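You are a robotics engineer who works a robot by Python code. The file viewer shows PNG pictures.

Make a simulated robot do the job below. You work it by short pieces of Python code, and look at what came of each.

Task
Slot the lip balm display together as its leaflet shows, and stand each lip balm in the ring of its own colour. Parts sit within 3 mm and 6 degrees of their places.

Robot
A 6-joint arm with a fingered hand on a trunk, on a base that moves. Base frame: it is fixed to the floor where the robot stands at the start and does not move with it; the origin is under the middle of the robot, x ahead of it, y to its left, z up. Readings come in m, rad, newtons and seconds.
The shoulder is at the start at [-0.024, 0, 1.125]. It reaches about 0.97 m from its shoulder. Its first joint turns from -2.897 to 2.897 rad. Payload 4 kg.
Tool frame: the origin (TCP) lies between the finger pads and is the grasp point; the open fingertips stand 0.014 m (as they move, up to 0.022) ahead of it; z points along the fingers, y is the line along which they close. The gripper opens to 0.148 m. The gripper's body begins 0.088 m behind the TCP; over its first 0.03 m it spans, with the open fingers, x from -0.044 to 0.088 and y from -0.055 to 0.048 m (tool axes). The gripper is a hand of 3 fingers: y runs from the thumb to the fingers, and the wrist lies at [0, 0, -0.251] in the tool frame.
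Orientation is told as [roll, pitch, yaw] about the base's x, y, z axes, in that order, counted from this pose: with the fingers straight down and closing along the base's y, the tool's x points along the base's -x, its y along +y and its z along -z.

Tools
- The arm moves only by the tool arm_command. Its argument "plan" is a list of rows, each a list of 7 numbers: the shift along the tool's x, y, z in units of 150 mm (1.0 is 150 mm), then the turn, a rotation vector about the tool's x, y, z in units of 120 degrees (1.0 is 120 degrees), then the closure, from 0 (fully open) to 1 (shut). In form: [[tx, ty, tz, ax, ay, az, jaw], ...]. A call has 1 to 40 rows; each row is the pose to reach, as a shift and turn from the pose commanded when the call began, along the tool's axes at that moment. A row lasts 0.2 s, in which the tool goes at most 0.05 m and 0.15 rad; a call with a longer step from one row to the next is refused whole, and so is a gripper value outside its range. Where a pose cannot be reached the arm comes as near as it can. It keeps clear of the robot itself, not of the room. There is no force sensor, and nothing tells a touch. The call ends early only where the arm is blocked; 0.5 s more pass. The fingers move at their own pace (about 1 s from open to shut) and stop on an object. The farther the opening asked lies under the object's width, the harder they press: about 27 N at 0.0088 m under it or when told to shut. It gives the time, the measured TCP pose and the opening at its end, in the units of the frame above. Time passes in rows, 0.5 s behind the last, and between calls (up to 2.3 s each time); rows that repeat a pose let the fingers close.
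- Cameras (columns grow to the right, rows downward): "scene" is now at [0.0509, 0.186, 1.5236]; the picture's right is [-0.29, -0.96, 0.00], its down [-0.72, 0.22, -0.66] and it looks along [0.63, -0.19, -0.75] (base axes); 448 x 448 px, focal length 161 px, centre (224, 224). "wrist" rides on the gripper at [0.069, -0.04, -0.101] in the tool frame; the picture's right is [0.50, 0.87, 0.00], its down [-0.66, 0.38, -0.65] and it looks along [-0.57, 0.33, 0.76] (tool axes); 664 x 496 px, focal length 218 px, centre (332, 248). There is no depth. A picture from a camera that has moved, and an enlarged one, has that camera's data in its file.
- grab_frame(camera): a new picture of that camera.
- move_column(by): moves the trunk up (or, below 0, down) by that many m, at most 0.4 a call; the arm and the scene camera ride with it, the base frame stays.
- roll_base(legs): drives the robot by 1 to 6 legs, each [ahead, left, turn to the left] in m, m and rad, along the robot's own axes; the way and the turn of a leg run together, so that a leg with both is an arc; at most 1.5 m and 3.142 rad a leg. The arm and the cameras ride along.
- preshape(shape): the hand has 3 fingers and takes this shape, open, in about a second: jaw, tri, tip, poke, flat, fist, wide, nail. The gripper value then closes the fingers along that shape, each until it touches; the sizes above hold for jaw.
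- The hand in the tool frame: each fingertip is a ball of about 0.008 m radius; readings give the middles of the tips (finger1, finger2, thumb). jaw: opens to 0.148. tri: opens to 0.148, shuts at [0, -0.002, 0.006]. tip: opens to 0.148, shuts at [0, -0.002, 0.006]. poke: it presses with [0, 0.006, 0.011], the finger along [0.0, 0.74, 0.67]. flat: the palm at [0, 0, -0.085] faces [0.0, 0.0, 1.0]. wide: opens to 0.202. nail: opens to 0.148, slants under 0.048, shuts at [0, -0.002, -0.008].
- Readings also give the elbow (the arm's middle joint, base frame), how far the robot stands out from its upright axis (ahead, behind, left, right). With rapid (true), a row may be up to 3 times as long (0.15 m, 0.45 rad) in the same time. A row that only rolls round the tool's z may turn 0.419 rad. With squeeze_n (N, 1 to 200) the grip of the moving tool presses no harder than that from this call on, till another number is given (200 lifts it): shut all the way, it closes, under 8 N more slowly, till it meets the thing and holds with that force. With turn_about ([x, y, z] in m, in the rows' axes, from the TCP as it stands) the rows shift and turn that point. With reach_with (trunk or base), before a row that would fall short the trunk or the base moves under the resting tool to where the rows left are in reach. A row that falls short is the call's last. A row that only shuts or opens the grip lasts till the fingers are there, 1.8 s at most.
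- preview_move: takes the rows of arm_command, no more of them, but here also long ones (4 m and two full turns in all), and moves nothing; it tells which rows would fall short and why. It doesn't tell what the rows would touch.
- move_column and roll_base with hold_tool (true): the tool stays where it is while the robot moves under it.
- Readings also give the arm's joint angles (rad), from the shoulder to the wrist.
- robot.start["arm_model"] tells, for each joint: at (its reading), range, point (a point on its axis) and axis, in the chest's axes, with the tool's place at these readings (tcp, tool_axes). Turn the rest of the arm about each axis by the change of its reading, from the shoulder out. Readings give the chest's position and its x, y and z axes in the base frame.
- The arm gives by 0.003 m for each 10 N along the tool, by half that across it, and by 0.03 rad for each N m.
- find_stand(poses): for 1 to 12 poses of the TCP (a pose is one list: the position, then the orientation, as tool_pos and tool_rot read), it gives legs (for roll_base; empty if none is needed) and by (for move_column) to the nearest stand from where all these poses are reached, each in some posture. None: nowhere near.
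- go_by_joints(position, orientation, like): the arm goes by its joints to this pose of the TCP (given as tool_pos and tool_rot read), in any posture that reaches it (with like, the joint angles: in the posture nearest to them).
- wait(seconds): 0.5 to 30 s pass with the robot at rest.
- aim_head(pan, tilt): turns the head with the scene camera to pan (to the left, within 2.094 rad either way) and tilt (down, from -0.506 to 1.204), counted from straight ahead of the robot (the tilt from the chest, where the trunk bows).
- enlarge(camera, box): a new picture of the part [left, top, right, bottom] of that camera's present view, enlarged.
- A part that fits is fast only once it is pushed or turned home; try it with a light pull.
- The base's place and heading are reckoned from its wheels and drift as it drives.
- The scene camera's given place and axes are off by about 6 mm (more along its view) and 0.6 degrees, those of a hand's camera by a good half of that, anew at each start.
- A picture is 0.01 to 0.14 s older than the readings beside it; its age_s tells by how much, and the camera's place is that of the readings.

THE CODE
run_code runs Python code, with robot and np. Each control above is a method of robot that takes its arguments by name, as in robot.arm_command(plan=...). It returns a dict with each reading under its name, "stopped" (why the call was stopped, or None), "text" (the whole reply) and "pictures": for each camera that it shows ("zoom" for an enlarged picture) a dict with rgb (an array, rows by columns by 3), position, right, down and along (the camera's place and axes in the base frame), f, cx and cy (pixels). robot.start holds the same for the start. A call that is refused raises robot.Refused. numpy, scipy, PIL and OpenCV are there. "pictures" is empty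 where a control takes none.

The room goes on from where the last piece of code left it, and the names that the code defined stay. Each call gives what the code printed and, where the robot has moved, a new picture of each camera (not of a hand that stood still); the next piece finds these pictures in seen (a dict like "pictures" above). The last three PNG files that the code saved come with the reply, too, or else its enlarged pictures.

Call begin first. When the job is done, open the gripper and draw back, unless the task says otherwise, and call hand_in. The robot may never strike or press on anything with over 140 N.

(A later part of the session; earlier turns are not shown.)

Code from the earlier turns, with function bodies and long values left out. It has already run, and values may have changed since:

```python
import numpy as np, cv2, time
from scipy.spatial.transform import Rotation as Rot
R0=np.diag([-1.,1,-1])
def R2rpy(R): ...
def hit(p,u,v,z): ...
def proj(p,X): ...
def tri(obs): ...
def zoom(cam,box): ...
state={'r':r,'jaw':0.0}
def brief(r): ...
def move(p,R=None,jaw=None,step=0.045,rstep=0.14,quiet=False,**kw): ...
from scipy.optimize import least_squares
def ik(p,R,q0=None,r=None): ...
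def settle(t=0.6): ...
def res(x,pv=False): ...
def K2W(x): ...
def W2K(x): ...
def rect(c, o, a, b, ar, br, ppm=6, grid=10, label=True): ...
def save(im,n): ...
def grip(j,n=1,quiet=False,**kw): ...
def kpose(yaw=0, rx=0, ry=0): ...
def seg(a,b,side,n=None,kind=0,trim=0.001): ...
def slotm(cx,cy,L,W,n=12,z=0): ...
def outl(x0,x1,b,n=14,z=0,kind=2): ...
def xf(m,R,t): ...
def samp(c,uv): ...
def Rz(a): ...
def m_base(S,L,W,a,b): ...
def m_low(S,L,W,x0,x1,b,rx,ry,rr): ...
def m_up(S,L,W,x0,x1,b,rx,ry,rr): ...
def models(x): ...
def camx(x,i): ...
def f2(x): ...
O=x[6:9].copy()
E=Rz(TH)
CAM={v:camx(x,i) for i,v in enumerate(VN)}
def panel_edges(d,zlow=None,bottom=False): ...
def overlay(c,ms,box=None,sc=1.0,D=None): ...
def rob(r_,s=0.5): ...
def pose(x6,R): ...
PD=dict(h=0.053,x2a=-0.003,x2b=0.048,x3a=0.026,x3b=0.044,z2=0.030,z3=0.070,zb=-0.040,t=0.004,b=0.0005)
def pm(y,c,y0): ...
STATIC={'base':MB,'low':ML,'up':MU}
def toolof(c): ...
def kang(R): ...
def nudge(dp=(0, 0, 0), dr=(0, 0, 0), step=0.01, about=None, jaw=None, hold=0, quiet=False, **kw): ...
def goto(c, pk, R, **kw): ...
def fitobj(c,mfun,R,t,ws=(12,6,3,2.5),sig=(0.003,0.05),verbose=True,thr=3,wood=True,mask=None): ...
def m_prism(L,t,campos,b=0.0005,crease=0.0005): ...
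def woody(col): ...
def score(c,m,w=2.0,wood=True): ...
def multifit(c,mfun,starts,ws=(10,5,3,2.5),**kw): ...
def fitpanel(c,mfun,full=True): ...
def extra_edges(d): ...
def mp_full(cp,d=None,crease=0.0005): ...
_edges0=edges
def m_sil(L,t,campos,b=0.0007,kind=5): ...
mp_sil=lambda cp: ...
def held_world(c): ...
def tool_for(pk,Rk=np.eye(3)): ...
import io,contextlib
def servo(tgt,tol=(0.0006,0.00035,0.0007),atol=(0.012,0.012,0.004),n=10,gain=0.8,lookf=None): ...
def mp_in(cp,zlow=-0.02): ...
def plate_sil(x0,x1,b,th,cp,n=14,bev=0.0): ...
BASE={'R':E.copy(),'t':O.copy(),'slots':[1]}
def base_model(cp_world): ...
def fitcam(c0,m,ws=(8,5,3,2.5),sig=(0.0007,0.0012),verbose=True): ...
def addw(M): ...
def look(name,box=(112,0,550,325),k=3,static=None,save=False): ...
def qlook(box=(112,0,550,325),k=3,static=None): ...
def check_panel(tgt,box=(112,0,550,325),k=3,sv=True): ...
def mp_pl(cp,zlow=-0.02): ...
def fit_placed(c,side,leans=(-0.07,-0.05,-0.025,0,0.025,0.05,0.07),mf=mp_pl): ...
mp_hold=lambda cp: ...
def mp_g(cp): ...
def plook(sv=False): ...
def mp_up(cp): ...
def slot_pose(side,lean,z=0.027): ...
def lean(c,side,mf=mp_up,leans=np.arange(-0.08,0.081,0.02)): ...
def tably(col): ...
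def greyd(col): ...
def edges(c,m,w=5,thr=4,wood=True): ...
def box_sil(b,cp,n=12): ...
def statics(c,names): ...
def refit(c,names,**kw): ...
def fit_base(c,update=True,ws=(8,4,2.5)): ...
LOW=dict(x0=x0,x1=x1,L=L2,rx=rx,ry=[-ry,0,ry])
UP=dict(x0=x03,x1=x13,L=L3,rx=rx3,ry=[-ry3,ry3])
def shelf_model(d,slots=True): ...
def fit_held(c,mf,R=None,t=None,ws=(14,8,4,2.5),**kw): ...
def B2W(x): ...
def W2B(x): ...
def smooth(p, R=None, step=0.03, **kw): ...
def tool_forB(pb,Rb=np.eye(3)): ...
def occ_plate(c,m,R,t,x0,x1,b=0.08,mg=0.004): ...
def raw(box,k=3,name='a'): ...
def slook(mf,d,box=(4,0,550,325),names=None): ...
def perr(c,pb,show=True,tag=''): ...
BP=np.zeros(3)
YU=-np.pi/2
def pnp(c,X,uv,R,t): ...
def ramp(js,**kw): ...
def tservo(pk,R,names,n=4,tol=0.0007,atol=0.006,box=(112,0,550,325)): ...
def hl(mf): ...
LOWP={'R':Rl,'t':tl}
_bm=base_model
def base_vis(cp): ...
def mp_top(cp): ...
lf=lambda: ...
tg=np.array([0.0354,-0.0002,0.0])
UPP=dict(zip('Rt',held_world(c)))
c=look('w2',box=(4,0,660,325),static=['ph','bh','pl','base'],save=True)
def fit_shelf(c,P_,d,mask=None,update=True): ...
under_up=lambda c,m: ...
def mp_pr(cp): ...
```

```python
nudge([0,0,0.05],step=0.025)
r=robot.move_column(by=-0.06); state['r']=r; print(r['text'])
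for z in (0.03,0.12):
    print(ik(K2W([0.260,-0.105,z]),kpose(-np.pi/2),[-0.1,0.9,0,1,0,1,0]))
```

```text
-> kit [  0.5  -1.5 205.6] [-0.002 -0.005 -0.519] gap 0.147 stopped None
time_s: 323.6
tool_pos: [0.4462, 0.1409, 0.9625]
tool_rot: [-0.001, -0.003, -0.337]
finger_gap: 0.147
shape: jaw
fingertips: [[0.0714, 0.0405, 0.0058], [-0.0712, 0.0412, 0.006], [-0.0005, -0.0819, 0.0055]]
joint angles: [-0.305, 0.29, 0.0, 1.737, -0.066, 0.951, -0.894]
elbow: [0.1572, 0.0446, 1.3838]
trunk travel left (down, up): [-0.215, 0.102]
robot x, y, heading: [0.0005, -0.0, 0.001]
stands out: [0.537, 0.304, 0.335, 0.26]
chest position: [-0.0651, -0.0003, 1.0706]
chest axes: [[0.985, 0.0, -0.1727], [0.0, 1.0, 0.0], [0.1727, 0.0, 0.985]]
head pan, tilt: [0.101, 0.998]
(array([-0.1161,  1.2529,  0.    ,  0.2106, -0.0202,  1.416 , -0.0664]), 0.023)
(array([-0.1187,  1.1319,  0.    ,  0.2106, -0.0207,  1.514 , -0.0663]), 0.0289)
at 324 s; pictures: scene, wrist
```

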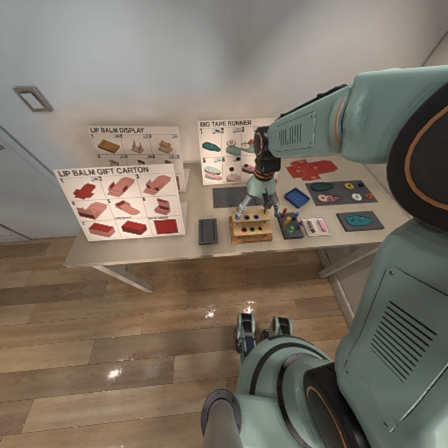

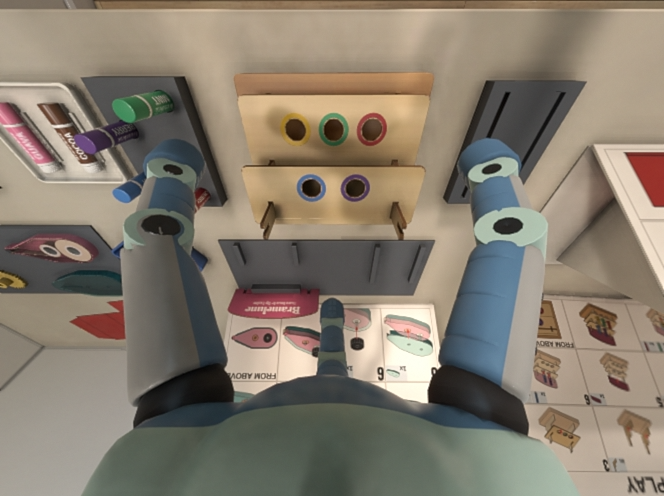

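```python
r=robot.move_column(by=0.06); state['r']=r; brief(r)
move(K2W([-0.07,0.0,0.21]),kpose(-0.5236),step=0.03)
r=robot.roll_base(legs=[[0.07,0,0]]); state['r']=r; print(r['text'])
settle(1.0)
move(K2W([0.0,0.0,0.165]),kpose(-0.5236),step=0.02); settle()
c=raw((4,0,660,325))
save(overlay(c,[statics(c,['ph','bh','pl','base','low'])],None,0.8),'a')
```

```text
t 324.9 pos [0.4455, 0.1409, 1.0237] rot [-0.001, -0.003, -0.337] gap 0.147 q [-0.305, 0.304, 0.0, 1.78, -0.051, 0.934, -0.901] stopped None
t 326.0 pos [0.3761, 0.128, 1.03] rot [-0.001, -0.003, -0.337] gap 0.147 q [-0.328, 0.134, 0.0, 2.021, -0.059, 0.857, -0.869] stopped None
time_s: 327.3
tool_pos: [0.4472, 0.1293, 1.0289]
tool_rot: [-0.003, -0.003, -0.337]
finger_gap: 0.147
shape: jaw
fingertips: [[0.0714, 0.0405, 0.0058], [-0.0712, 0.0412, 0.006], [-0.0005, -0.0819, 0.0055]]
joint angles: [-0.33, 0.136, 0.0, 2.021, -0.059, 0.859, -0.869]
elbow: [0.1763, 0.0296, 1.4769]
trunk travel left (down, up): [-0.275, 0.042]
robot x, y, heading: [0.0727, 0.0007, 0.002]
stands out: [0.467, 0.278, 0.335, 0.26]
chest position: [0.0181, 0.0012, 1.1303]
chest axes: [[0.9911, -0.0002, -0.133], [0.0002, 1.0, 0.0], [0.133, 0.0, 0.9911]]
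head pan, tilt: [0.101, 0.998]
t 329.4 pos [0.4458, 0.1408, 0.983] rot [-0.003, -0.001, -0.337] gap 0.147 q [-0.356, 0.223, 0.0, 2.059, -0.072, 0.737, -0.827] stopped None
at 330 s; pictures: scene, wrist, a.png
```

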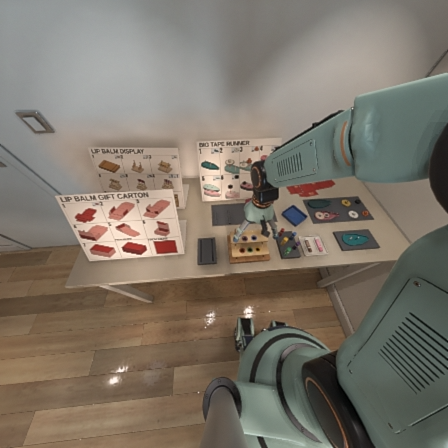

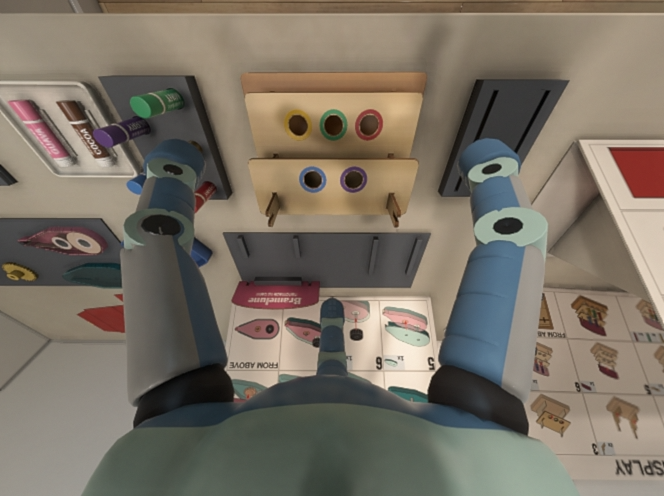

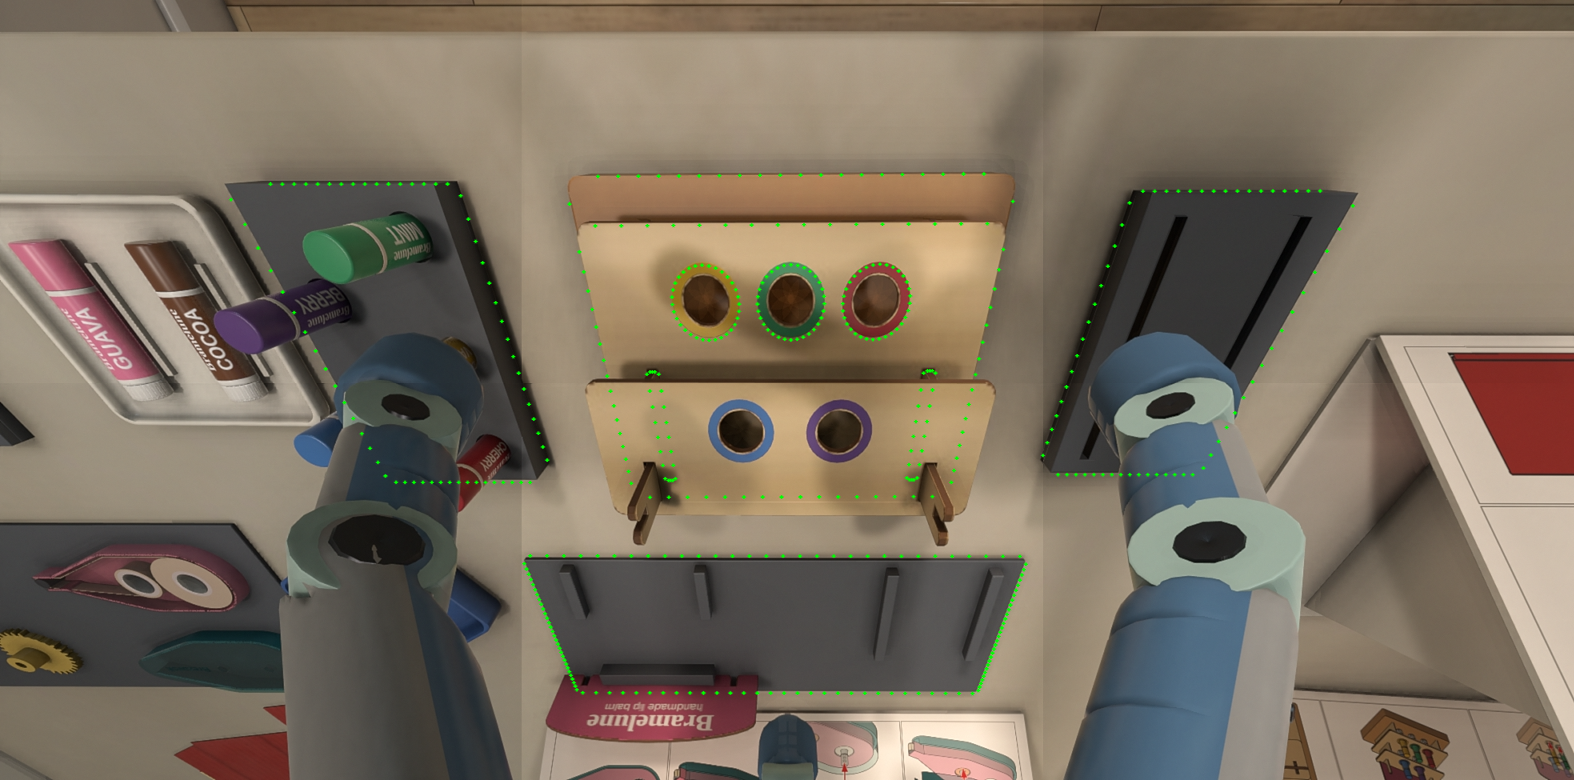

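```python
def low_vis(cp):
    m=xf(shelf_model(LOW,slots=False)(LOWP['R'].T@(cp-LOWP['t'])),LOWP['R'],LOWP['t'])
    return m[~occ_plate({'position':cp},m,UPP['R'],UPP['t'],UP['x0'],UP['x1'],mg=0.002)]
def base_vis(cp):
    m=_bm(cp); c_={'position':cp}
    return m[~occ_plate(c_,m,LOWP['R'],LOWP['t'],LOW['x0'],LOW['x1'],mg=0.002)&~occ_plate(c_,m,UPP['R'],UPP['t'],UP['x0'],UP['x1'],mg=0.002)]
STATIC['low']=low_vis; STATIC['base']=base_vis
STATIC['up']=lambda cp:xf(shelf_model(UP,slots=False)(UPP['R'].T@(cp-UPP['t'])),UPP['R'],UPP['t'])
c=refit(c,list(STATIC),sig=(0.001,0.002)); print(W2K(c['tool'][0])-W2K(c['tp']),kang(c['tool'][1])-kang(c['tR']))
_edges2=edges
def edges(c,m,w=5,thr=4,wood=True):
    pt,n,ok=_edges2(c,m,w,thr,wood)
    i7=m[:,9]==7
    if i7.any():
        if '_r' not in c:
            f_=c['rgb'].astype(np.float32); W=(f_[...,0]+0.6*f_[...,2]-1.6*f_[...,1])/(f_.sum(2)+20)
            c['_r']=np.repeat((np.clip(W,0.08,0.24)*600)[...,None],3,2).astype(np.float32)
        c2=dict(c); c2['_f']=c['_r']; m2=m[i7].copy(); m2[:,9]=0
        p2,n2,ok2=_edges0(c2,m2,w,4,False); pt[i7]=p2; n[i7]=n2; ok[i7]=ok2
    return pt,n,ok
HD=dict(h=0.080,zs=0.044,zt=0.062,zn=0.012,wn=0.0026,b=0.0002)
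def m_head(cp,d=None,bottom=True):
    d=d or HD; b=d['b']; y=-0.002; out=[]
    for s_ in (-1,1):
        out.append(seg([s_*(d['h']-b),y,0.001],[s_*(d['h']-b),y,d['zs']-0.003],[-s_,0,0],12,7))
        out.append(seg([s_*0.065,y,b],[s_*0.079,y,b],[0,0,1],5,7))
        out.append(seg([s_*0.046,y,b],[s_*0.055,y,b],[0,0,1],3,7))
        if bottom: out.append(seg([0,y,b],[s_*0.046,y,b],[0,0,1],10,7))
        for k in (-1,1): out.append(seg([s_*0.06+k*(d['wn']+b),y,0.003],[s_*0.06+k*(d['wn']+b),y,d['zn']],[k,0,0],4,7))
        out.append(seg([s_*0.06-0.002,y,d['zn']+b],[s_*0.06+0.002,y,d['zn']+b],[0,0,1],2,7))
    a=np.linspace(0.35,np.pi-0.35,30); A=d['h']-0.0005; B=d['zt']-d['zs']-0.0005
    X=np.c_[A*np.cos(a),0*a+y,d['zs']+B*np.sin(a)]; T=np.c_[-A*np.sin(a),0*a,B*np.cos(a)]; T/=np.linalg.norm(T,axis=1)[:,None]
    out.append(np.c_[X,T,np.c_[-T[:,2],0*a,T[:,0]],np.full(len(a),7)])
    return np.vstack(out)
RH=E@Rz(-np.pi/2)
grip(0.6,squeeze_n=6)
move(K2W([0.20,-0.105,0.15]),kpose(YU),step=0.03)
move(K2W([0.225,-0.105,0.085]),kpose(YU),step=0.02); settle()
c=look('h1',box=(4,0,660,420))
Rh,th,mm=fitobj(c,lambda cp:m_head(cp,bottom=False),RH,K2W([0.2566,-0.1052,-0.017]),ws=(10,5,3))
save(overlay(c,[c['mm'],mm],None,0.8),'a')
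```

```text
camfit n 409 inl 408 med 0.13 d [ 0.02  0.73 -0.65 -2.07  0.82 -1.46]
[ 0.0005  0.0009 -0.0006] [0.0002 0.0019 0.001 ]
jaw 0.6 gap 0.0578 tips [[0.0297, 0.0167, 0.0065], [-0.0296, 0.0168, 0.0051], [0.0003, -0.037, 0.0054]] None
t 334.2 pos [0.657, 0.0733, 0.9698] rot [-0.004, 0.005, -1.394] gap 0.0589 q [-0.122, 0.675, 0.0, 1.276, -0.012, 1.061, -0.051] stopped None
t 335.4 pos [0.687, 0.0812, 0.9016] rot [0.004, -0.007, -1.39] gap 0.0589 q [-0.129, 0.84, 0.0, 1.161, -0.026, 1.005, -0.04] stopped None
camfit n 44 inl 43 med 0.08 d [-0.66  1.04  0.35 -0.56 -0.09 -0.61]
tool(kit mm) [ 226.61 -103.98   83.18] ang [-0.0004 -0.0049 -1.5721]  reading [ 227.2 -103.4   82.8] [-0.002 -0.009 -1.572]
obj n 81 inl 63 med 0.22 pos [ 255.42 -105.07  -16.05] ang [-0.0082  0.0075 -1.571 ] sd [0.06 0.03 0.19 1.9  0.94 0.73]
at 336 s; pictures: scene, wrist, a.png
```

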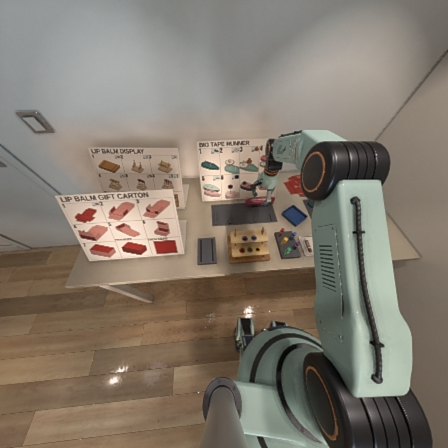

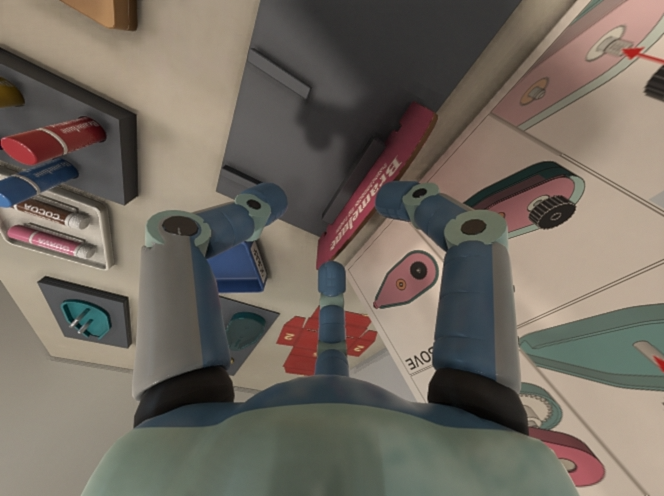

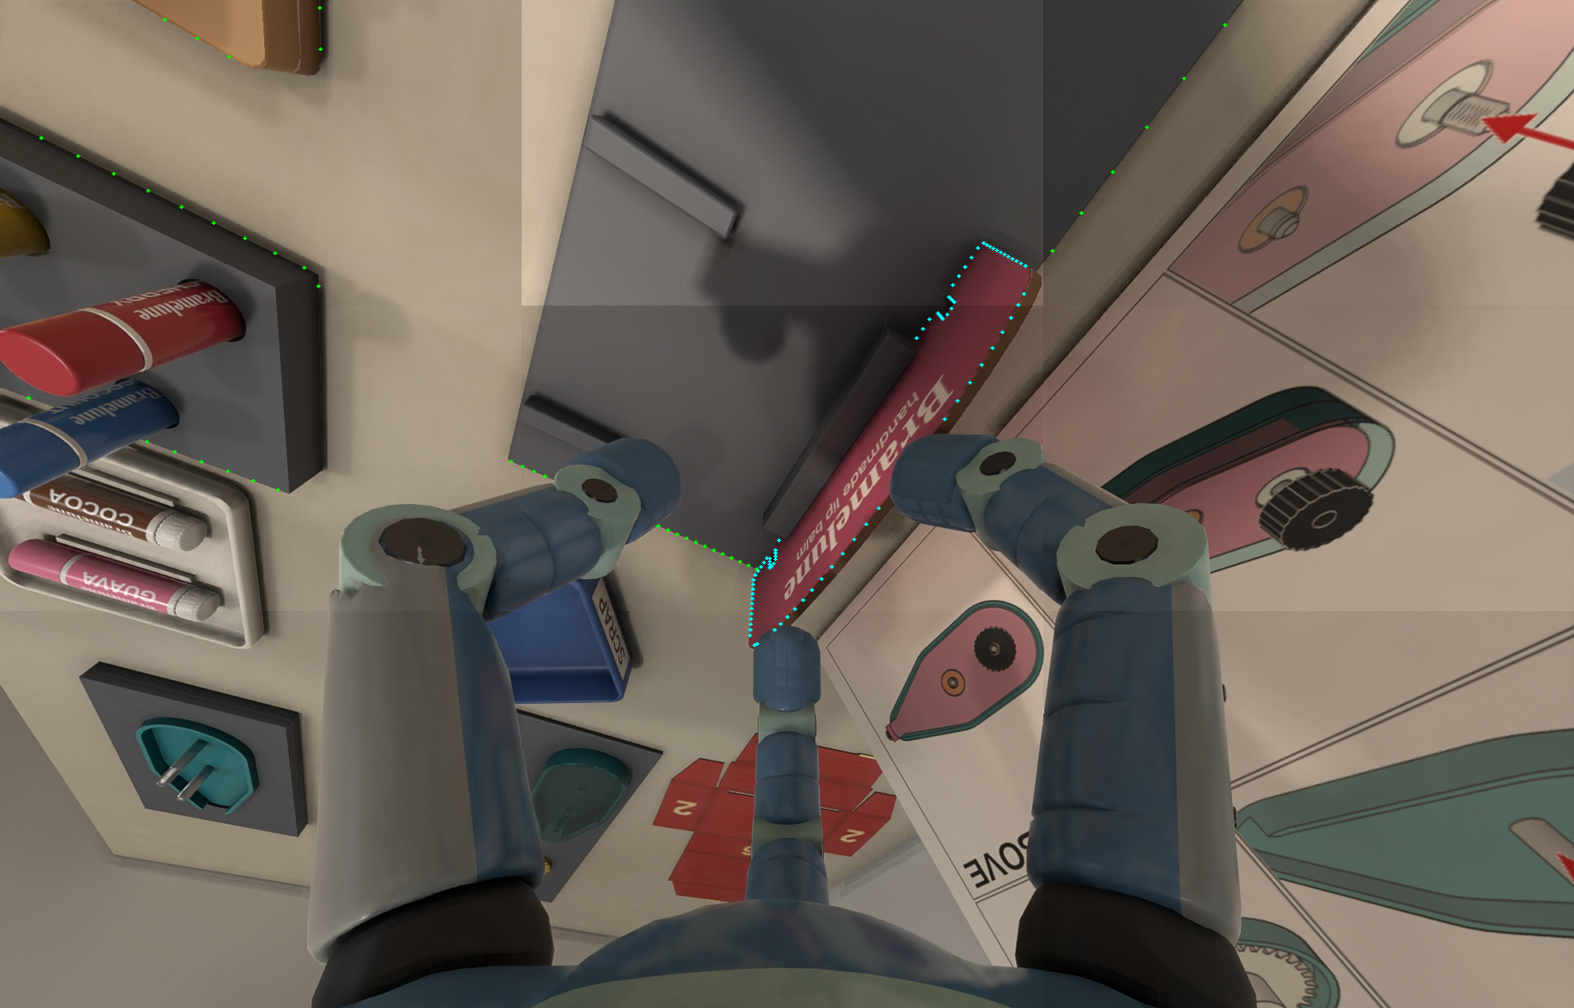

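```python
print('leaflet foot',W2K(hit(c,1165/0.8,262/0.8,O[2]-0.02))*1000)
HV=['v2','v3','v4','v5','v8','w1','w2','h1','v10']; hk=['h','zs','zt','zn','wn']
y=np.r_[K2W([0.256,-0.1052,-0.0165]),0,0,0,[HD[k] for k in hk]]
def hm(y):
    d=dict(HD); d.update(zip(hk,y[6:])); return xf(m_head(None,d,False),*pose(y[:6],RH))
for w in (4,3,2):
    D=[edges(CAM[v],hm(y),w) for v in HV]
    def g(y):
        m=hm(y); return np.concatenate([rob(((proj(CAM[v],m[ok,:3])-pt[ok])*n[ok]).sum(1)) for v,(pt,n,ok) in zip(HV,D)])
    sol=least_squares(g,y,x_scale=0.001); y=sol.x
print(len(sol.fun),np.median(np.abs(sol.fun)),W2K(y[:3])*1000,y[3:6]@E,dict(zip(hk,(y[6:]*1000).round(2).tolist())))
HD.update(zip(hk,y[6:])); Rh,th=pose(y[:6],RH)
STATIC['hd']=xf(m_head(None,HD,False),Rh,th)
GH=np.array([W2K(th+Rh@[0,0,0.042])[0]+0.003,-0.1052,0.0315]); print(GH)
goto(c,GH+[0,0,0.05],kpose(YU),hold=2)
c=tservo(GH+[0,0,0.03],kpose(YU),['hd','pl','bh'],n=3,tol=0.0012)
c=tservo(GH,kpose(YU),['hd','pl','bh'],n=5,tol=np.array([0.0005,0.0015,0.0015]))
save(overlay(c,[c['mm']],None,0.8),'a')
```

```text
leaflet foot [311.7378   0.9783 -20.    ]
589 0.2405296577887899 [ 255.4963 -104.8355  -15.9483] [-0.0025 -0.0001 -0.001 ] {'h': 79.81, 'zs': 44.68, 'zt': 63.1, 'zn': 10.17, 'wn': 1.49}
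[ 0.2585 -0.1052  0.0315]
-> kit [ 258.7 -104.4   82.2] [-0.003  0.009 -1.573] gap 0.0589 stopped None
0 err [-0.33  2.27 21.98] [ 5.2  5.3 -1.6] (105, 86)
1 err [ 1.23 -1.45 -0.94] [-3.9 -2.7 -1.7] (103, 90)
2 err [ 1.36 -0.29 -0.08] [-5.3 -2.1 -2. ] (103, 93)
0 err [ 1.37 -0.29 29.93] [-5.3 -2.  -2. ] (102, 93)
1 err [-0.69 -0.41 -1.52] [-3.2 -1.8 -1.6] (95, 80)
2 err [-0.12 -1.14 -0.11] [-4.1 -1.1 -1.8] (93, 77)
at 342 s; pictures: scene, wrist, a.png
```

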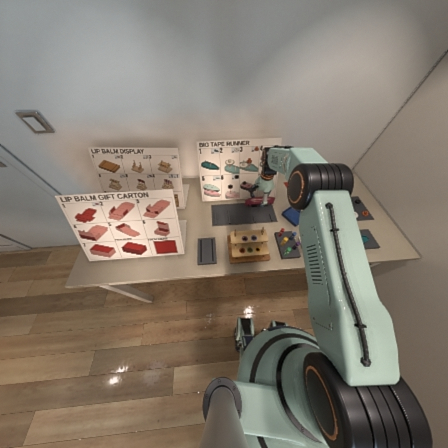

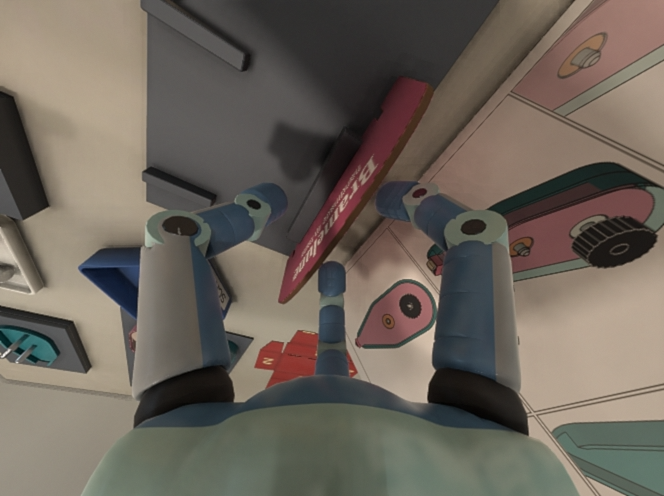

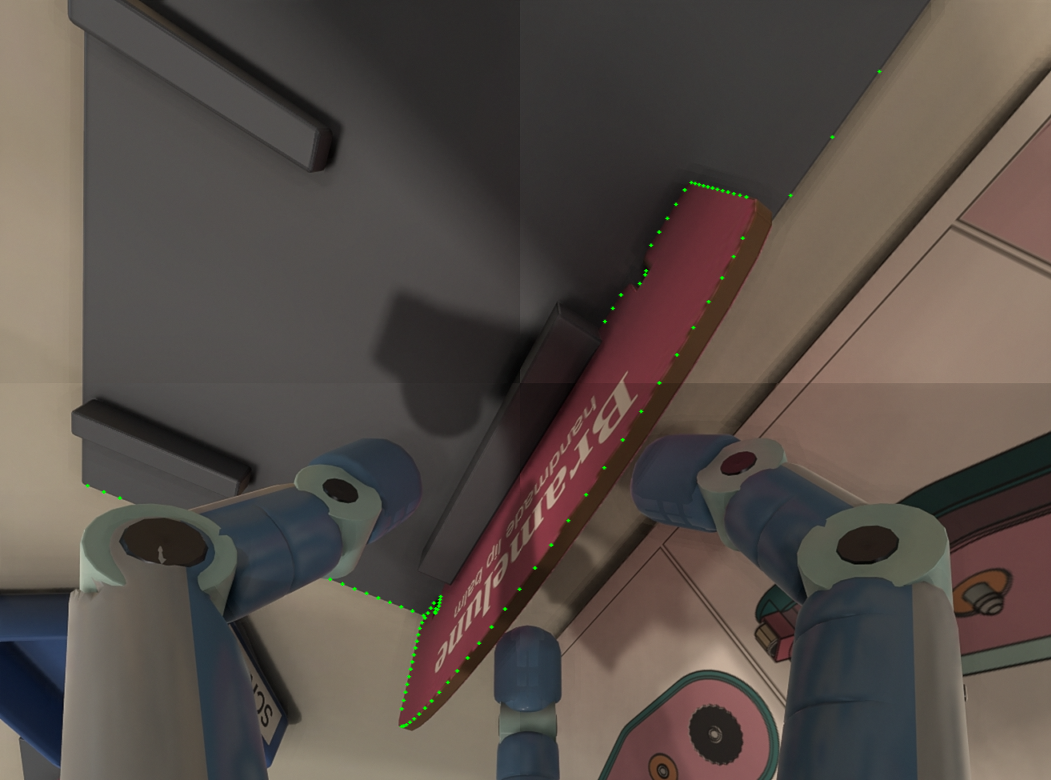

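```python
grip(0.78,n=2,squeeze_n=12); grip(0.86,n=2)
grip(1.0,n=4,squeeze_n=12)
STATIC.pop('hd')
HD.update(zn=0.011,wn=0.002)
GPH=np.array([0,0,0.042])
def mh(cp,bottom=True):
    m=m_head(cp,HD,bottom); return m
def fit_head(c,bottom=True,first=False,tilts=(-0.06,-0.03,0,0.03,0.06)):
    pT,RT=c['tool']
    if first: R_,t_=Rh,th; dys=(-0.003,0,0.003)
    else: R_,t_=held_world(c); dys=(0,)
    g_=t_+R_@GPH; st=[]
    for a in tilts:
        for dy in dys:
            R2=R_@Rot.from_euler('x',a).as_matrix(); st.append((R2,g_+R_@[0,dy,0]))
    def mf(cp):
        m=mh(cp,bottom); m[:,:3]-=GPH; return m
    with contextlib.redirect_stdout(io.StringIO()): R,g_,mm=multifit(c,mf,st,ws=(8,4,2.5),sig=(0.001,np.array([0.05,0.05,0.02])))
    t=g_-R@GPH; state['held']=(RT.T@R,RT.T@(t-pT))
    print('   in tool',(RT.T@(g_-pT)*1000).round(2),Rot.from_matrix(R0@RT.T@R).as_rotvec().round(4),len(mm),score(c,mm).round(1),'gap',state['r']['finger_gap'])
    return mm
c=look('a',static=['pl','bh']); mm=fit_head(c,False,True)
nudge([0,0,0.005],step=0.002,hold=2)
c=look('a',static=['pl','bh']); mm=fit_head(c,False)
save(overlay(c,[c['mm'],mm],(300,100,1100,975),1),'a')
```

```text
jaw 0.78 gap 0.0338 tips [[0.0202, 0.0117, 0.0051], [-0.02, 0.0118, 0.0054], [-0.0002, -0.0233, 0.0069]] None
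jaw 0.86 gap 0.0208 tips [[0.0161, 0.0088, 0.0064], [-0.0163, 0.0088, 0.0057], [-0.0002, -0.0181, 0.0054]] None
jaw 1.0 gap 0.0029 tips [[0.0053, 0.0047, 0.0049], [-0.0062, 0.0049, 0.0052], [-0.0006, -0.0098, 0.0058]] None
camfit n 20 inl 20 med 0.05 d [-0.59 -0.26 -0.56  0.22 -0.45  0.03]
tool(kit mm) [ 255.86 -106.29   31.36] ang [-0.0037 -0.0032 -1.5714]  reading [ 256.9 -107.3   30.8] [-0.002 -0.005 -1.572]
   in tool [ 1.72 -3.01  4.5 ] [0.0206 0.004  0.0018] 73 57.1 gap 0.0029
-> kit [ 258.1 -106.    37.1] [ 0.005  0.002 -1.571] gap 0.0029 stopped None
camfit n 17 inl 17 med 0.04 d [-0.15  1.23 -0.06 -0.63 -0.17 -0.22]
tool(kit mm) [ 258.57 -105.14   37.17] ang [ 0.0049  0.003  -1.5714]  reading [ 258.1 -106.    37.1] [ 0.005  0.002 -1.571]
   in tool [ 1.72 -3.05  4.52] [0.0057 0.0049 0.0023] 72 56.0 gap 0.0029
at 348 s; pictures: scene, wrist, a.png
```

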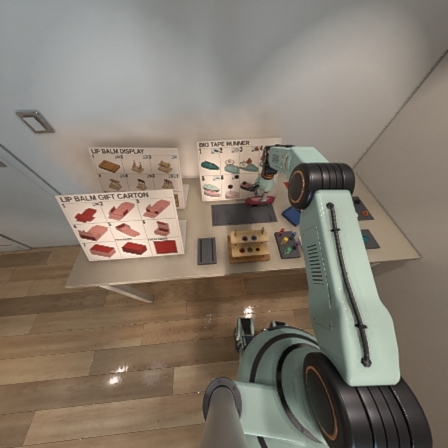

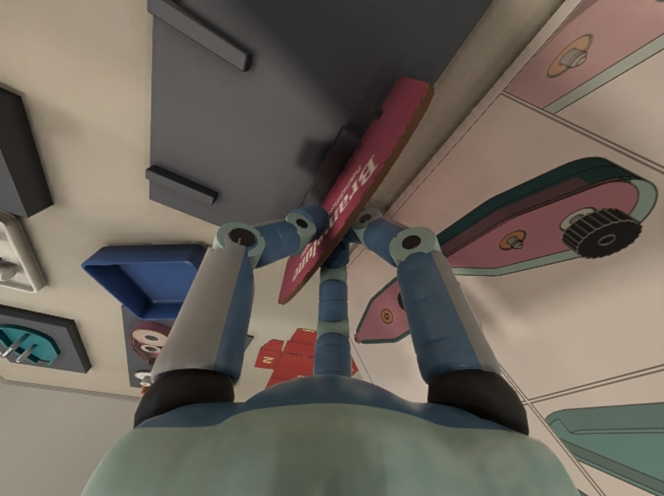

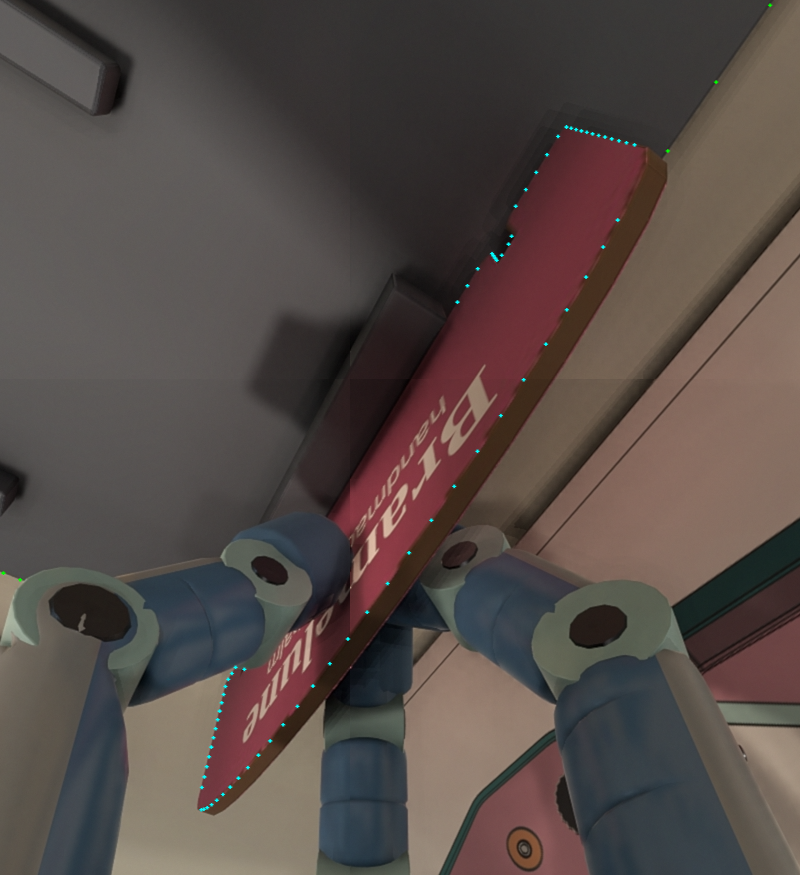

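```python
nudge([0,0,0.014],step=0.004)
smooth(K2W([0.25,-0.105,0.165]),step=0.025)
RHB=Rz(-np.pi/2)
p,R=tool_forB([0.060,0,0.112],RHB); smooth(p,R,step=0.025)
def occ_head(c,m):
    R,t=held_world(c); o=R.T@(c['position']-t); X=(m[:,:3]-t)@R; occ=np.zeros(len(m),bool)
    for yy in (-0.002,0.002):
        s=(o[1]-yy)/(o[1]-X[:,1]); H=o+s[:,None]*(X-o); occ|=(s>0)&(s<1)&(np.abs(H[:,0])<0.084)&(H[:,2]>-0.008)&(H[:,2]<0.07)
    return occ
def hlook(box=(112,0,550,325),tilts=(-0.02,0,0.02)):
    c=raw(box); m=statics(c,list(STATIC)); m=m[~occ_head(c,m)]
    c=fitcam(c,m,verbose=False,sig=(0.001,0.002)); c['tool']=toolof(c); c['pm']=fit_head(c,tilts=tilts); print('   tool',(W2K(c['tool'][0])*1000).round(2),c['fit'][:2]); return c
c=hlook(tilts=(-0.06,-0.03,0,0.03,0.06))
_,_,m1=lean(c,1,mp_pr); _,_,m2=lean(c,-1,mp_pr)
save(overlay(c,[c['mm'],c['pm'],m1,m2],None,1.2),'a')
```

```text
-> kit [ 258.2 -105.7   51.1] [ 0.007  0.001 -1.571] gap 0.003 stopped None
-> kit [ 249.4 -104.4  164.2] [ 0.007  0.001 -1.571] gap 0.003 stopped None
-> kit [ 61.3  -1.9 157.9] [-0.011  0.003 -1.564] gap 0.0023 stopped None
   in tool [ 1.69 -3.13  4.32] [0.0519 0.0091 0.0008] 85 67.3 gap 0.0023
   tool [ 62.22  -1.46 158.09] (369, 344)
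panel 1 lean [-0.0031  0.0016 -0.0002] org [ 0.03 59.88 27.  ] tip [35.14 60.08 96.94] n 24 sc 23.5
panel -1 lean [ 0.0088 -0.0016 -0.0003] org [ -0.2  -60.33  27.  ] tip [ 34.69 -60.96  97.05] n 20 sc 17.3
at 354 s; pictures: scene, wrist, a.png
```

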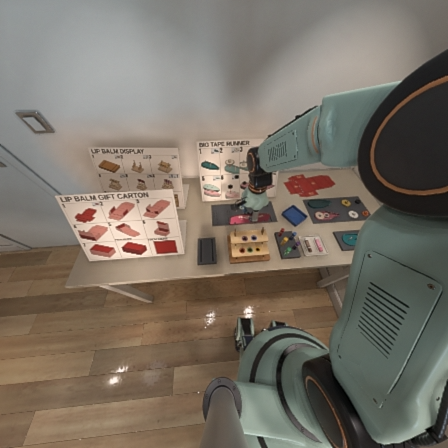

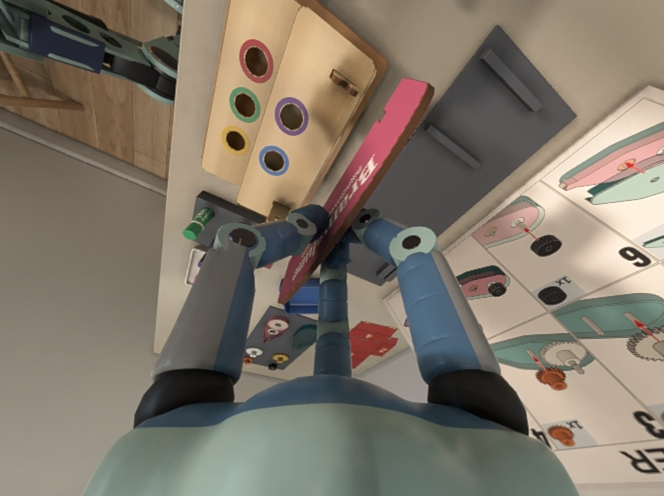

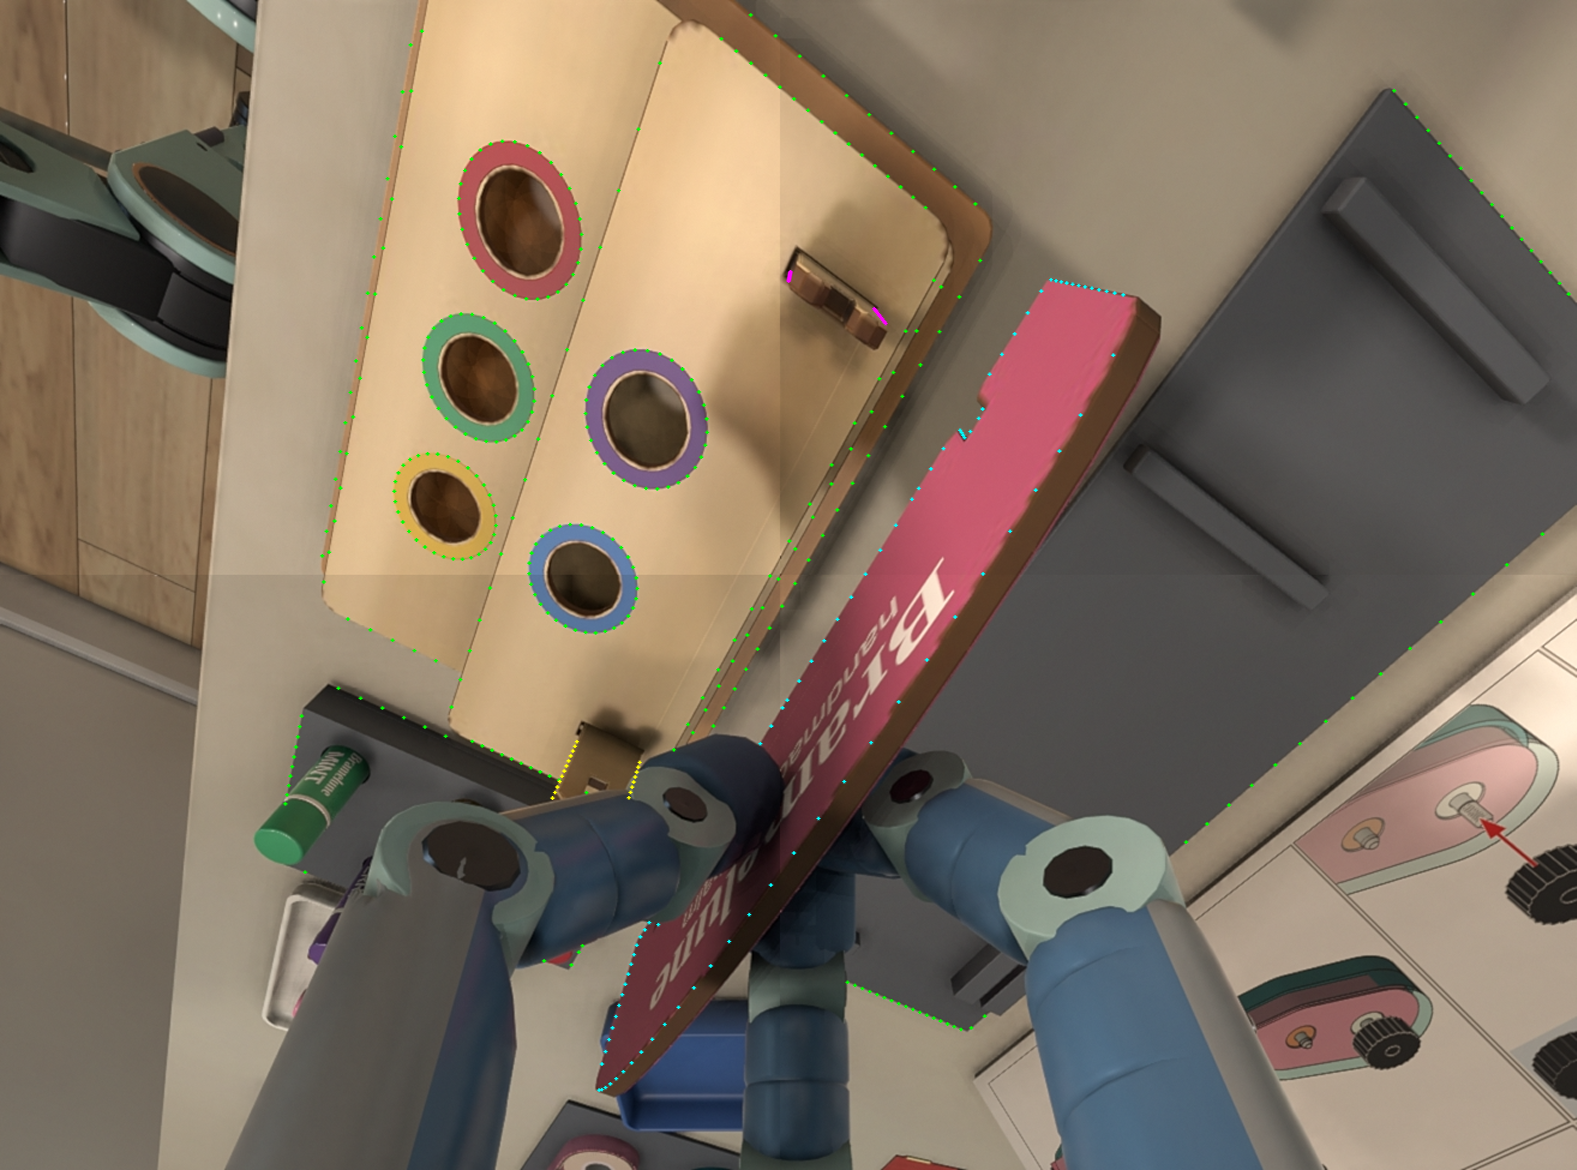

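```python
REF={'R':RHB}
def perr(c,pb,show=True,tag=''):
    Rp,tp=held_world(c); pw=tp+Rp@BP; e=W2B(pw)-np.array(pb); a=Rot.from_matrix(BASE['R'].T@Rp@REF['R'].T).as_rotvec()
    if show: print(tag,'err mm',(e*1000).round(2),'mrad',(a*1000).round(1))
    return e,a,pw
tg=np.array([0.0351,-0.0002,0.0])
e,a,pw=perr(c,tg+[0,0,0.110]); nudge(-e,-a,about=pw,step=0.008,hold=2)
c=servo(tg+[0,0,0.106],n=3,tol=(0.001,0.001,0.0015),atol=(0.008,0.015,0.006),lookf=hlook)
c=servo(tg+[0,0,0.100],n=7,tol=(0.0005,0.0005,0.001),atol=(0.008,0.015,0.007),lookf=hlook)
c6=raw((320,55,430,137),k=6); save(c6['rgb'],'b')
save(overlay(c,[c['mm'],c['pm']],(300,0,1100,975),1),'a')
```

```text
err mm [26.4  -0.24  1.82] mrad [  3.3 -43.5   5.6]
-> kit [ 38.2  -2.  155.1] [-0.048  0.031 -1.569] gap 0.0023 stopped None
   in tool [ 1.66 -3.14  4.34] [0.0512 0.0107 0.0014] 78 62.4 gap 0.0023
   tool [ 38.82  -1.33 155.89] (325, 303)
0 err mm [ 1.08 -0.23  3.69] mrad [-0.7 -2.1 -0.7]
   in tool [ 1.66 -3.14  4.35] [0.0511 0.0107 0.0013] 79 61.7 gap 0.0023
   tool [ 37.53  -1.29 153.69] (320, 299)
1 err mm [-0.23 -0.18  1.47] mrad [-0.8 -1.6 -0.7]
   in tool [ 1.66 -3.15  4.33] [0.0512 0.0108 0.0014] 78 62.0 gap 0.0023
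   tool [ 37.53  -1.29 153.69] (320, 299)
0 err mm [-0.23 -0.18  7.5 ] mrad [-0.7 -1.8 -0.6]
   in tool [ 1.66 -3.14  4.35] [0.0508 0.0107 0.0014] 79 60.0 gap 0.0023
   tool [ 37.65  -1.26 147.71] (312, 293)
1 err mm [-0.11 -0.15  1.5 ] mrad [-0.7 -1.8 -0.8]
   in tool [ 1.67 -3.13  4.4 ] [0.0506 0.0105 0.0013] 80 60.9 gap 0.0023
   tool [ 37.51  -1.31 146.56] (312, 282)
2 err mm [-0.24 -0.2   0.3 ] mrad [-1.  -1.6 -1. ]
at 358 s; pictures: scene, wrist, b.png, a.png
```

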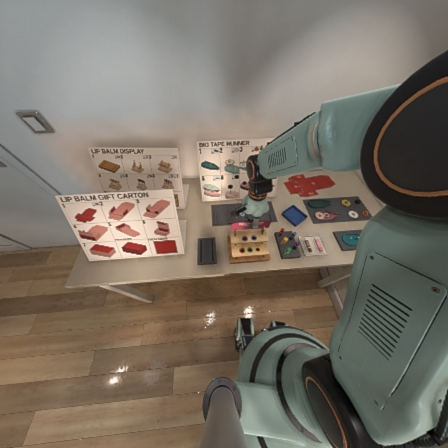

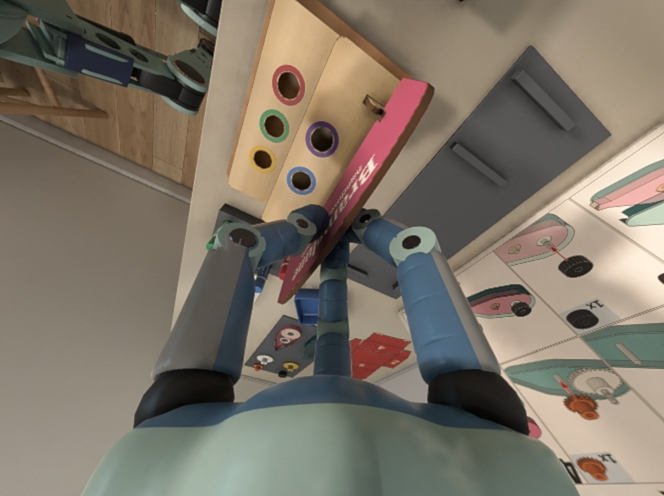

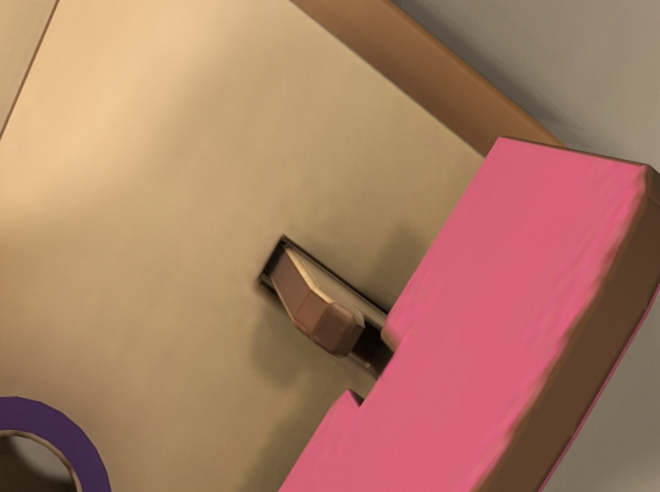

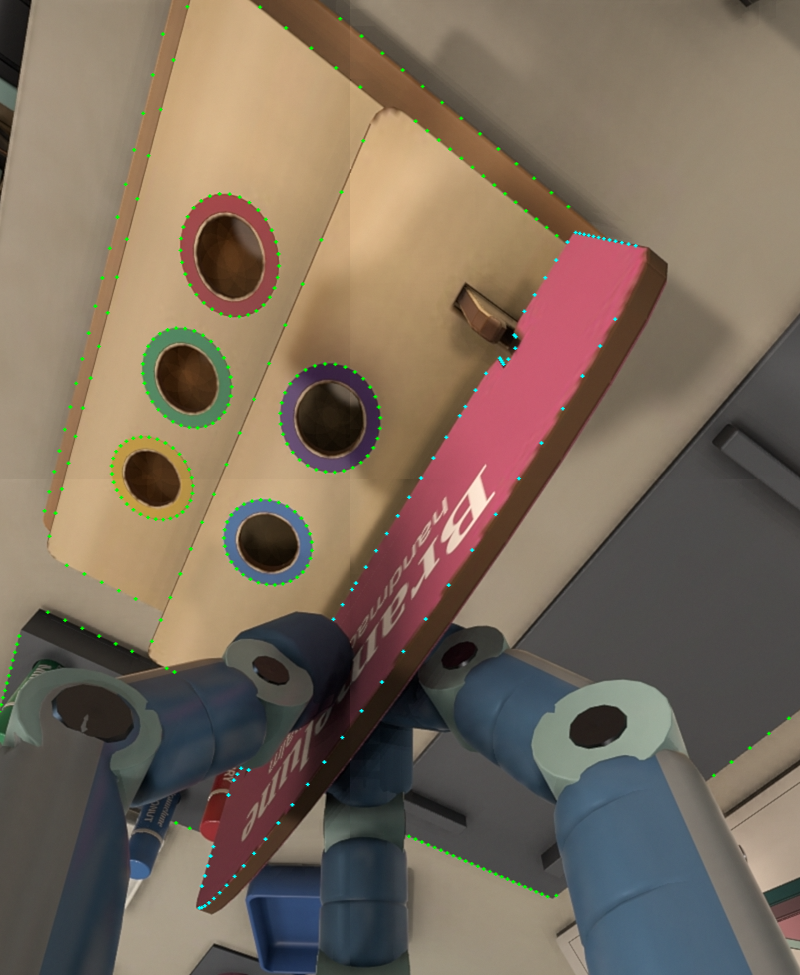

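```python
e,a,pw=perr(c,tg+[0,0,0.093],show=False); nudge(-e*[0.5,0.5,1],step=0.002,hold=2,quiet=True)
c=servo(tg+[0,0,0.088],n=6,tol=(0.0005,0.0006,0.0008),atol=(0.008,0.015,0.007),lookf=hlook)
c6=raw((330,70,440,152),k=6)
for kk in ('position','right','down','along'): c6[kk]=c[kk]
pr=np.array([B2W([0.0351+dx,0.06+dy,0.097+dz]) for dx,dz in ((-0.009,-0.002),(-0.007,0),(-0.0036,0),(-0.0026,-0.001)) for dy in (-0.002,0.002)])
Rp,tp=held_world(c); hp=np.array([[-0.06+dx,-0.002,z_] for dx,z_ in ((-0.0046,0),(-0.0026,0.002),(-0.0026,0.012),(0.0026,0.012),(0.0026,0.002),(0.0046,0))])@Rp.T+tp
save(overlay(c6,[np.c_[pr,np.zeros((len(pr),7))],np.c_[hp,np.zeros((6,7))]],(150,100,480,400),3),'b')
z=zoom('scene',[222,205,282,265]); save(z['rgb'],'a')
```

```text
in tool [ 1.67 -3.17  4.35] [0.0508 0.0104 0.0009] 78 61.3 gap 0.0023
   tool [ 37.5   -0.27 138.72] (305, 277)
0 err mm [-0.29  0.82  4.52] mrad [-1.3 -1.3 -1.3]
   in tool [ 1.69 -3.15  4.38] [0.0508 0.0101 0.0007] 78 60.1 gap 0.0023
   tool [ 37.52  -0.82 135.35] (304, 277)
1 err mm [-0.25  0.28  1.12] mrad [-1.6 -1.7 -1.6]
   in tool [ 1.69 -3.16  4.36] [0.0512 0.0102 0.0009] 77 61.3 gap 0.0023
   tool [ 37.68  -0.93 134.  ] (304, 272)
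2 err mm [-0.08  0.19 -0.23] mrad [-1.3 -2.  -1.7]
at 361 s; pictures: scene, wrist, b.png, a.png
```

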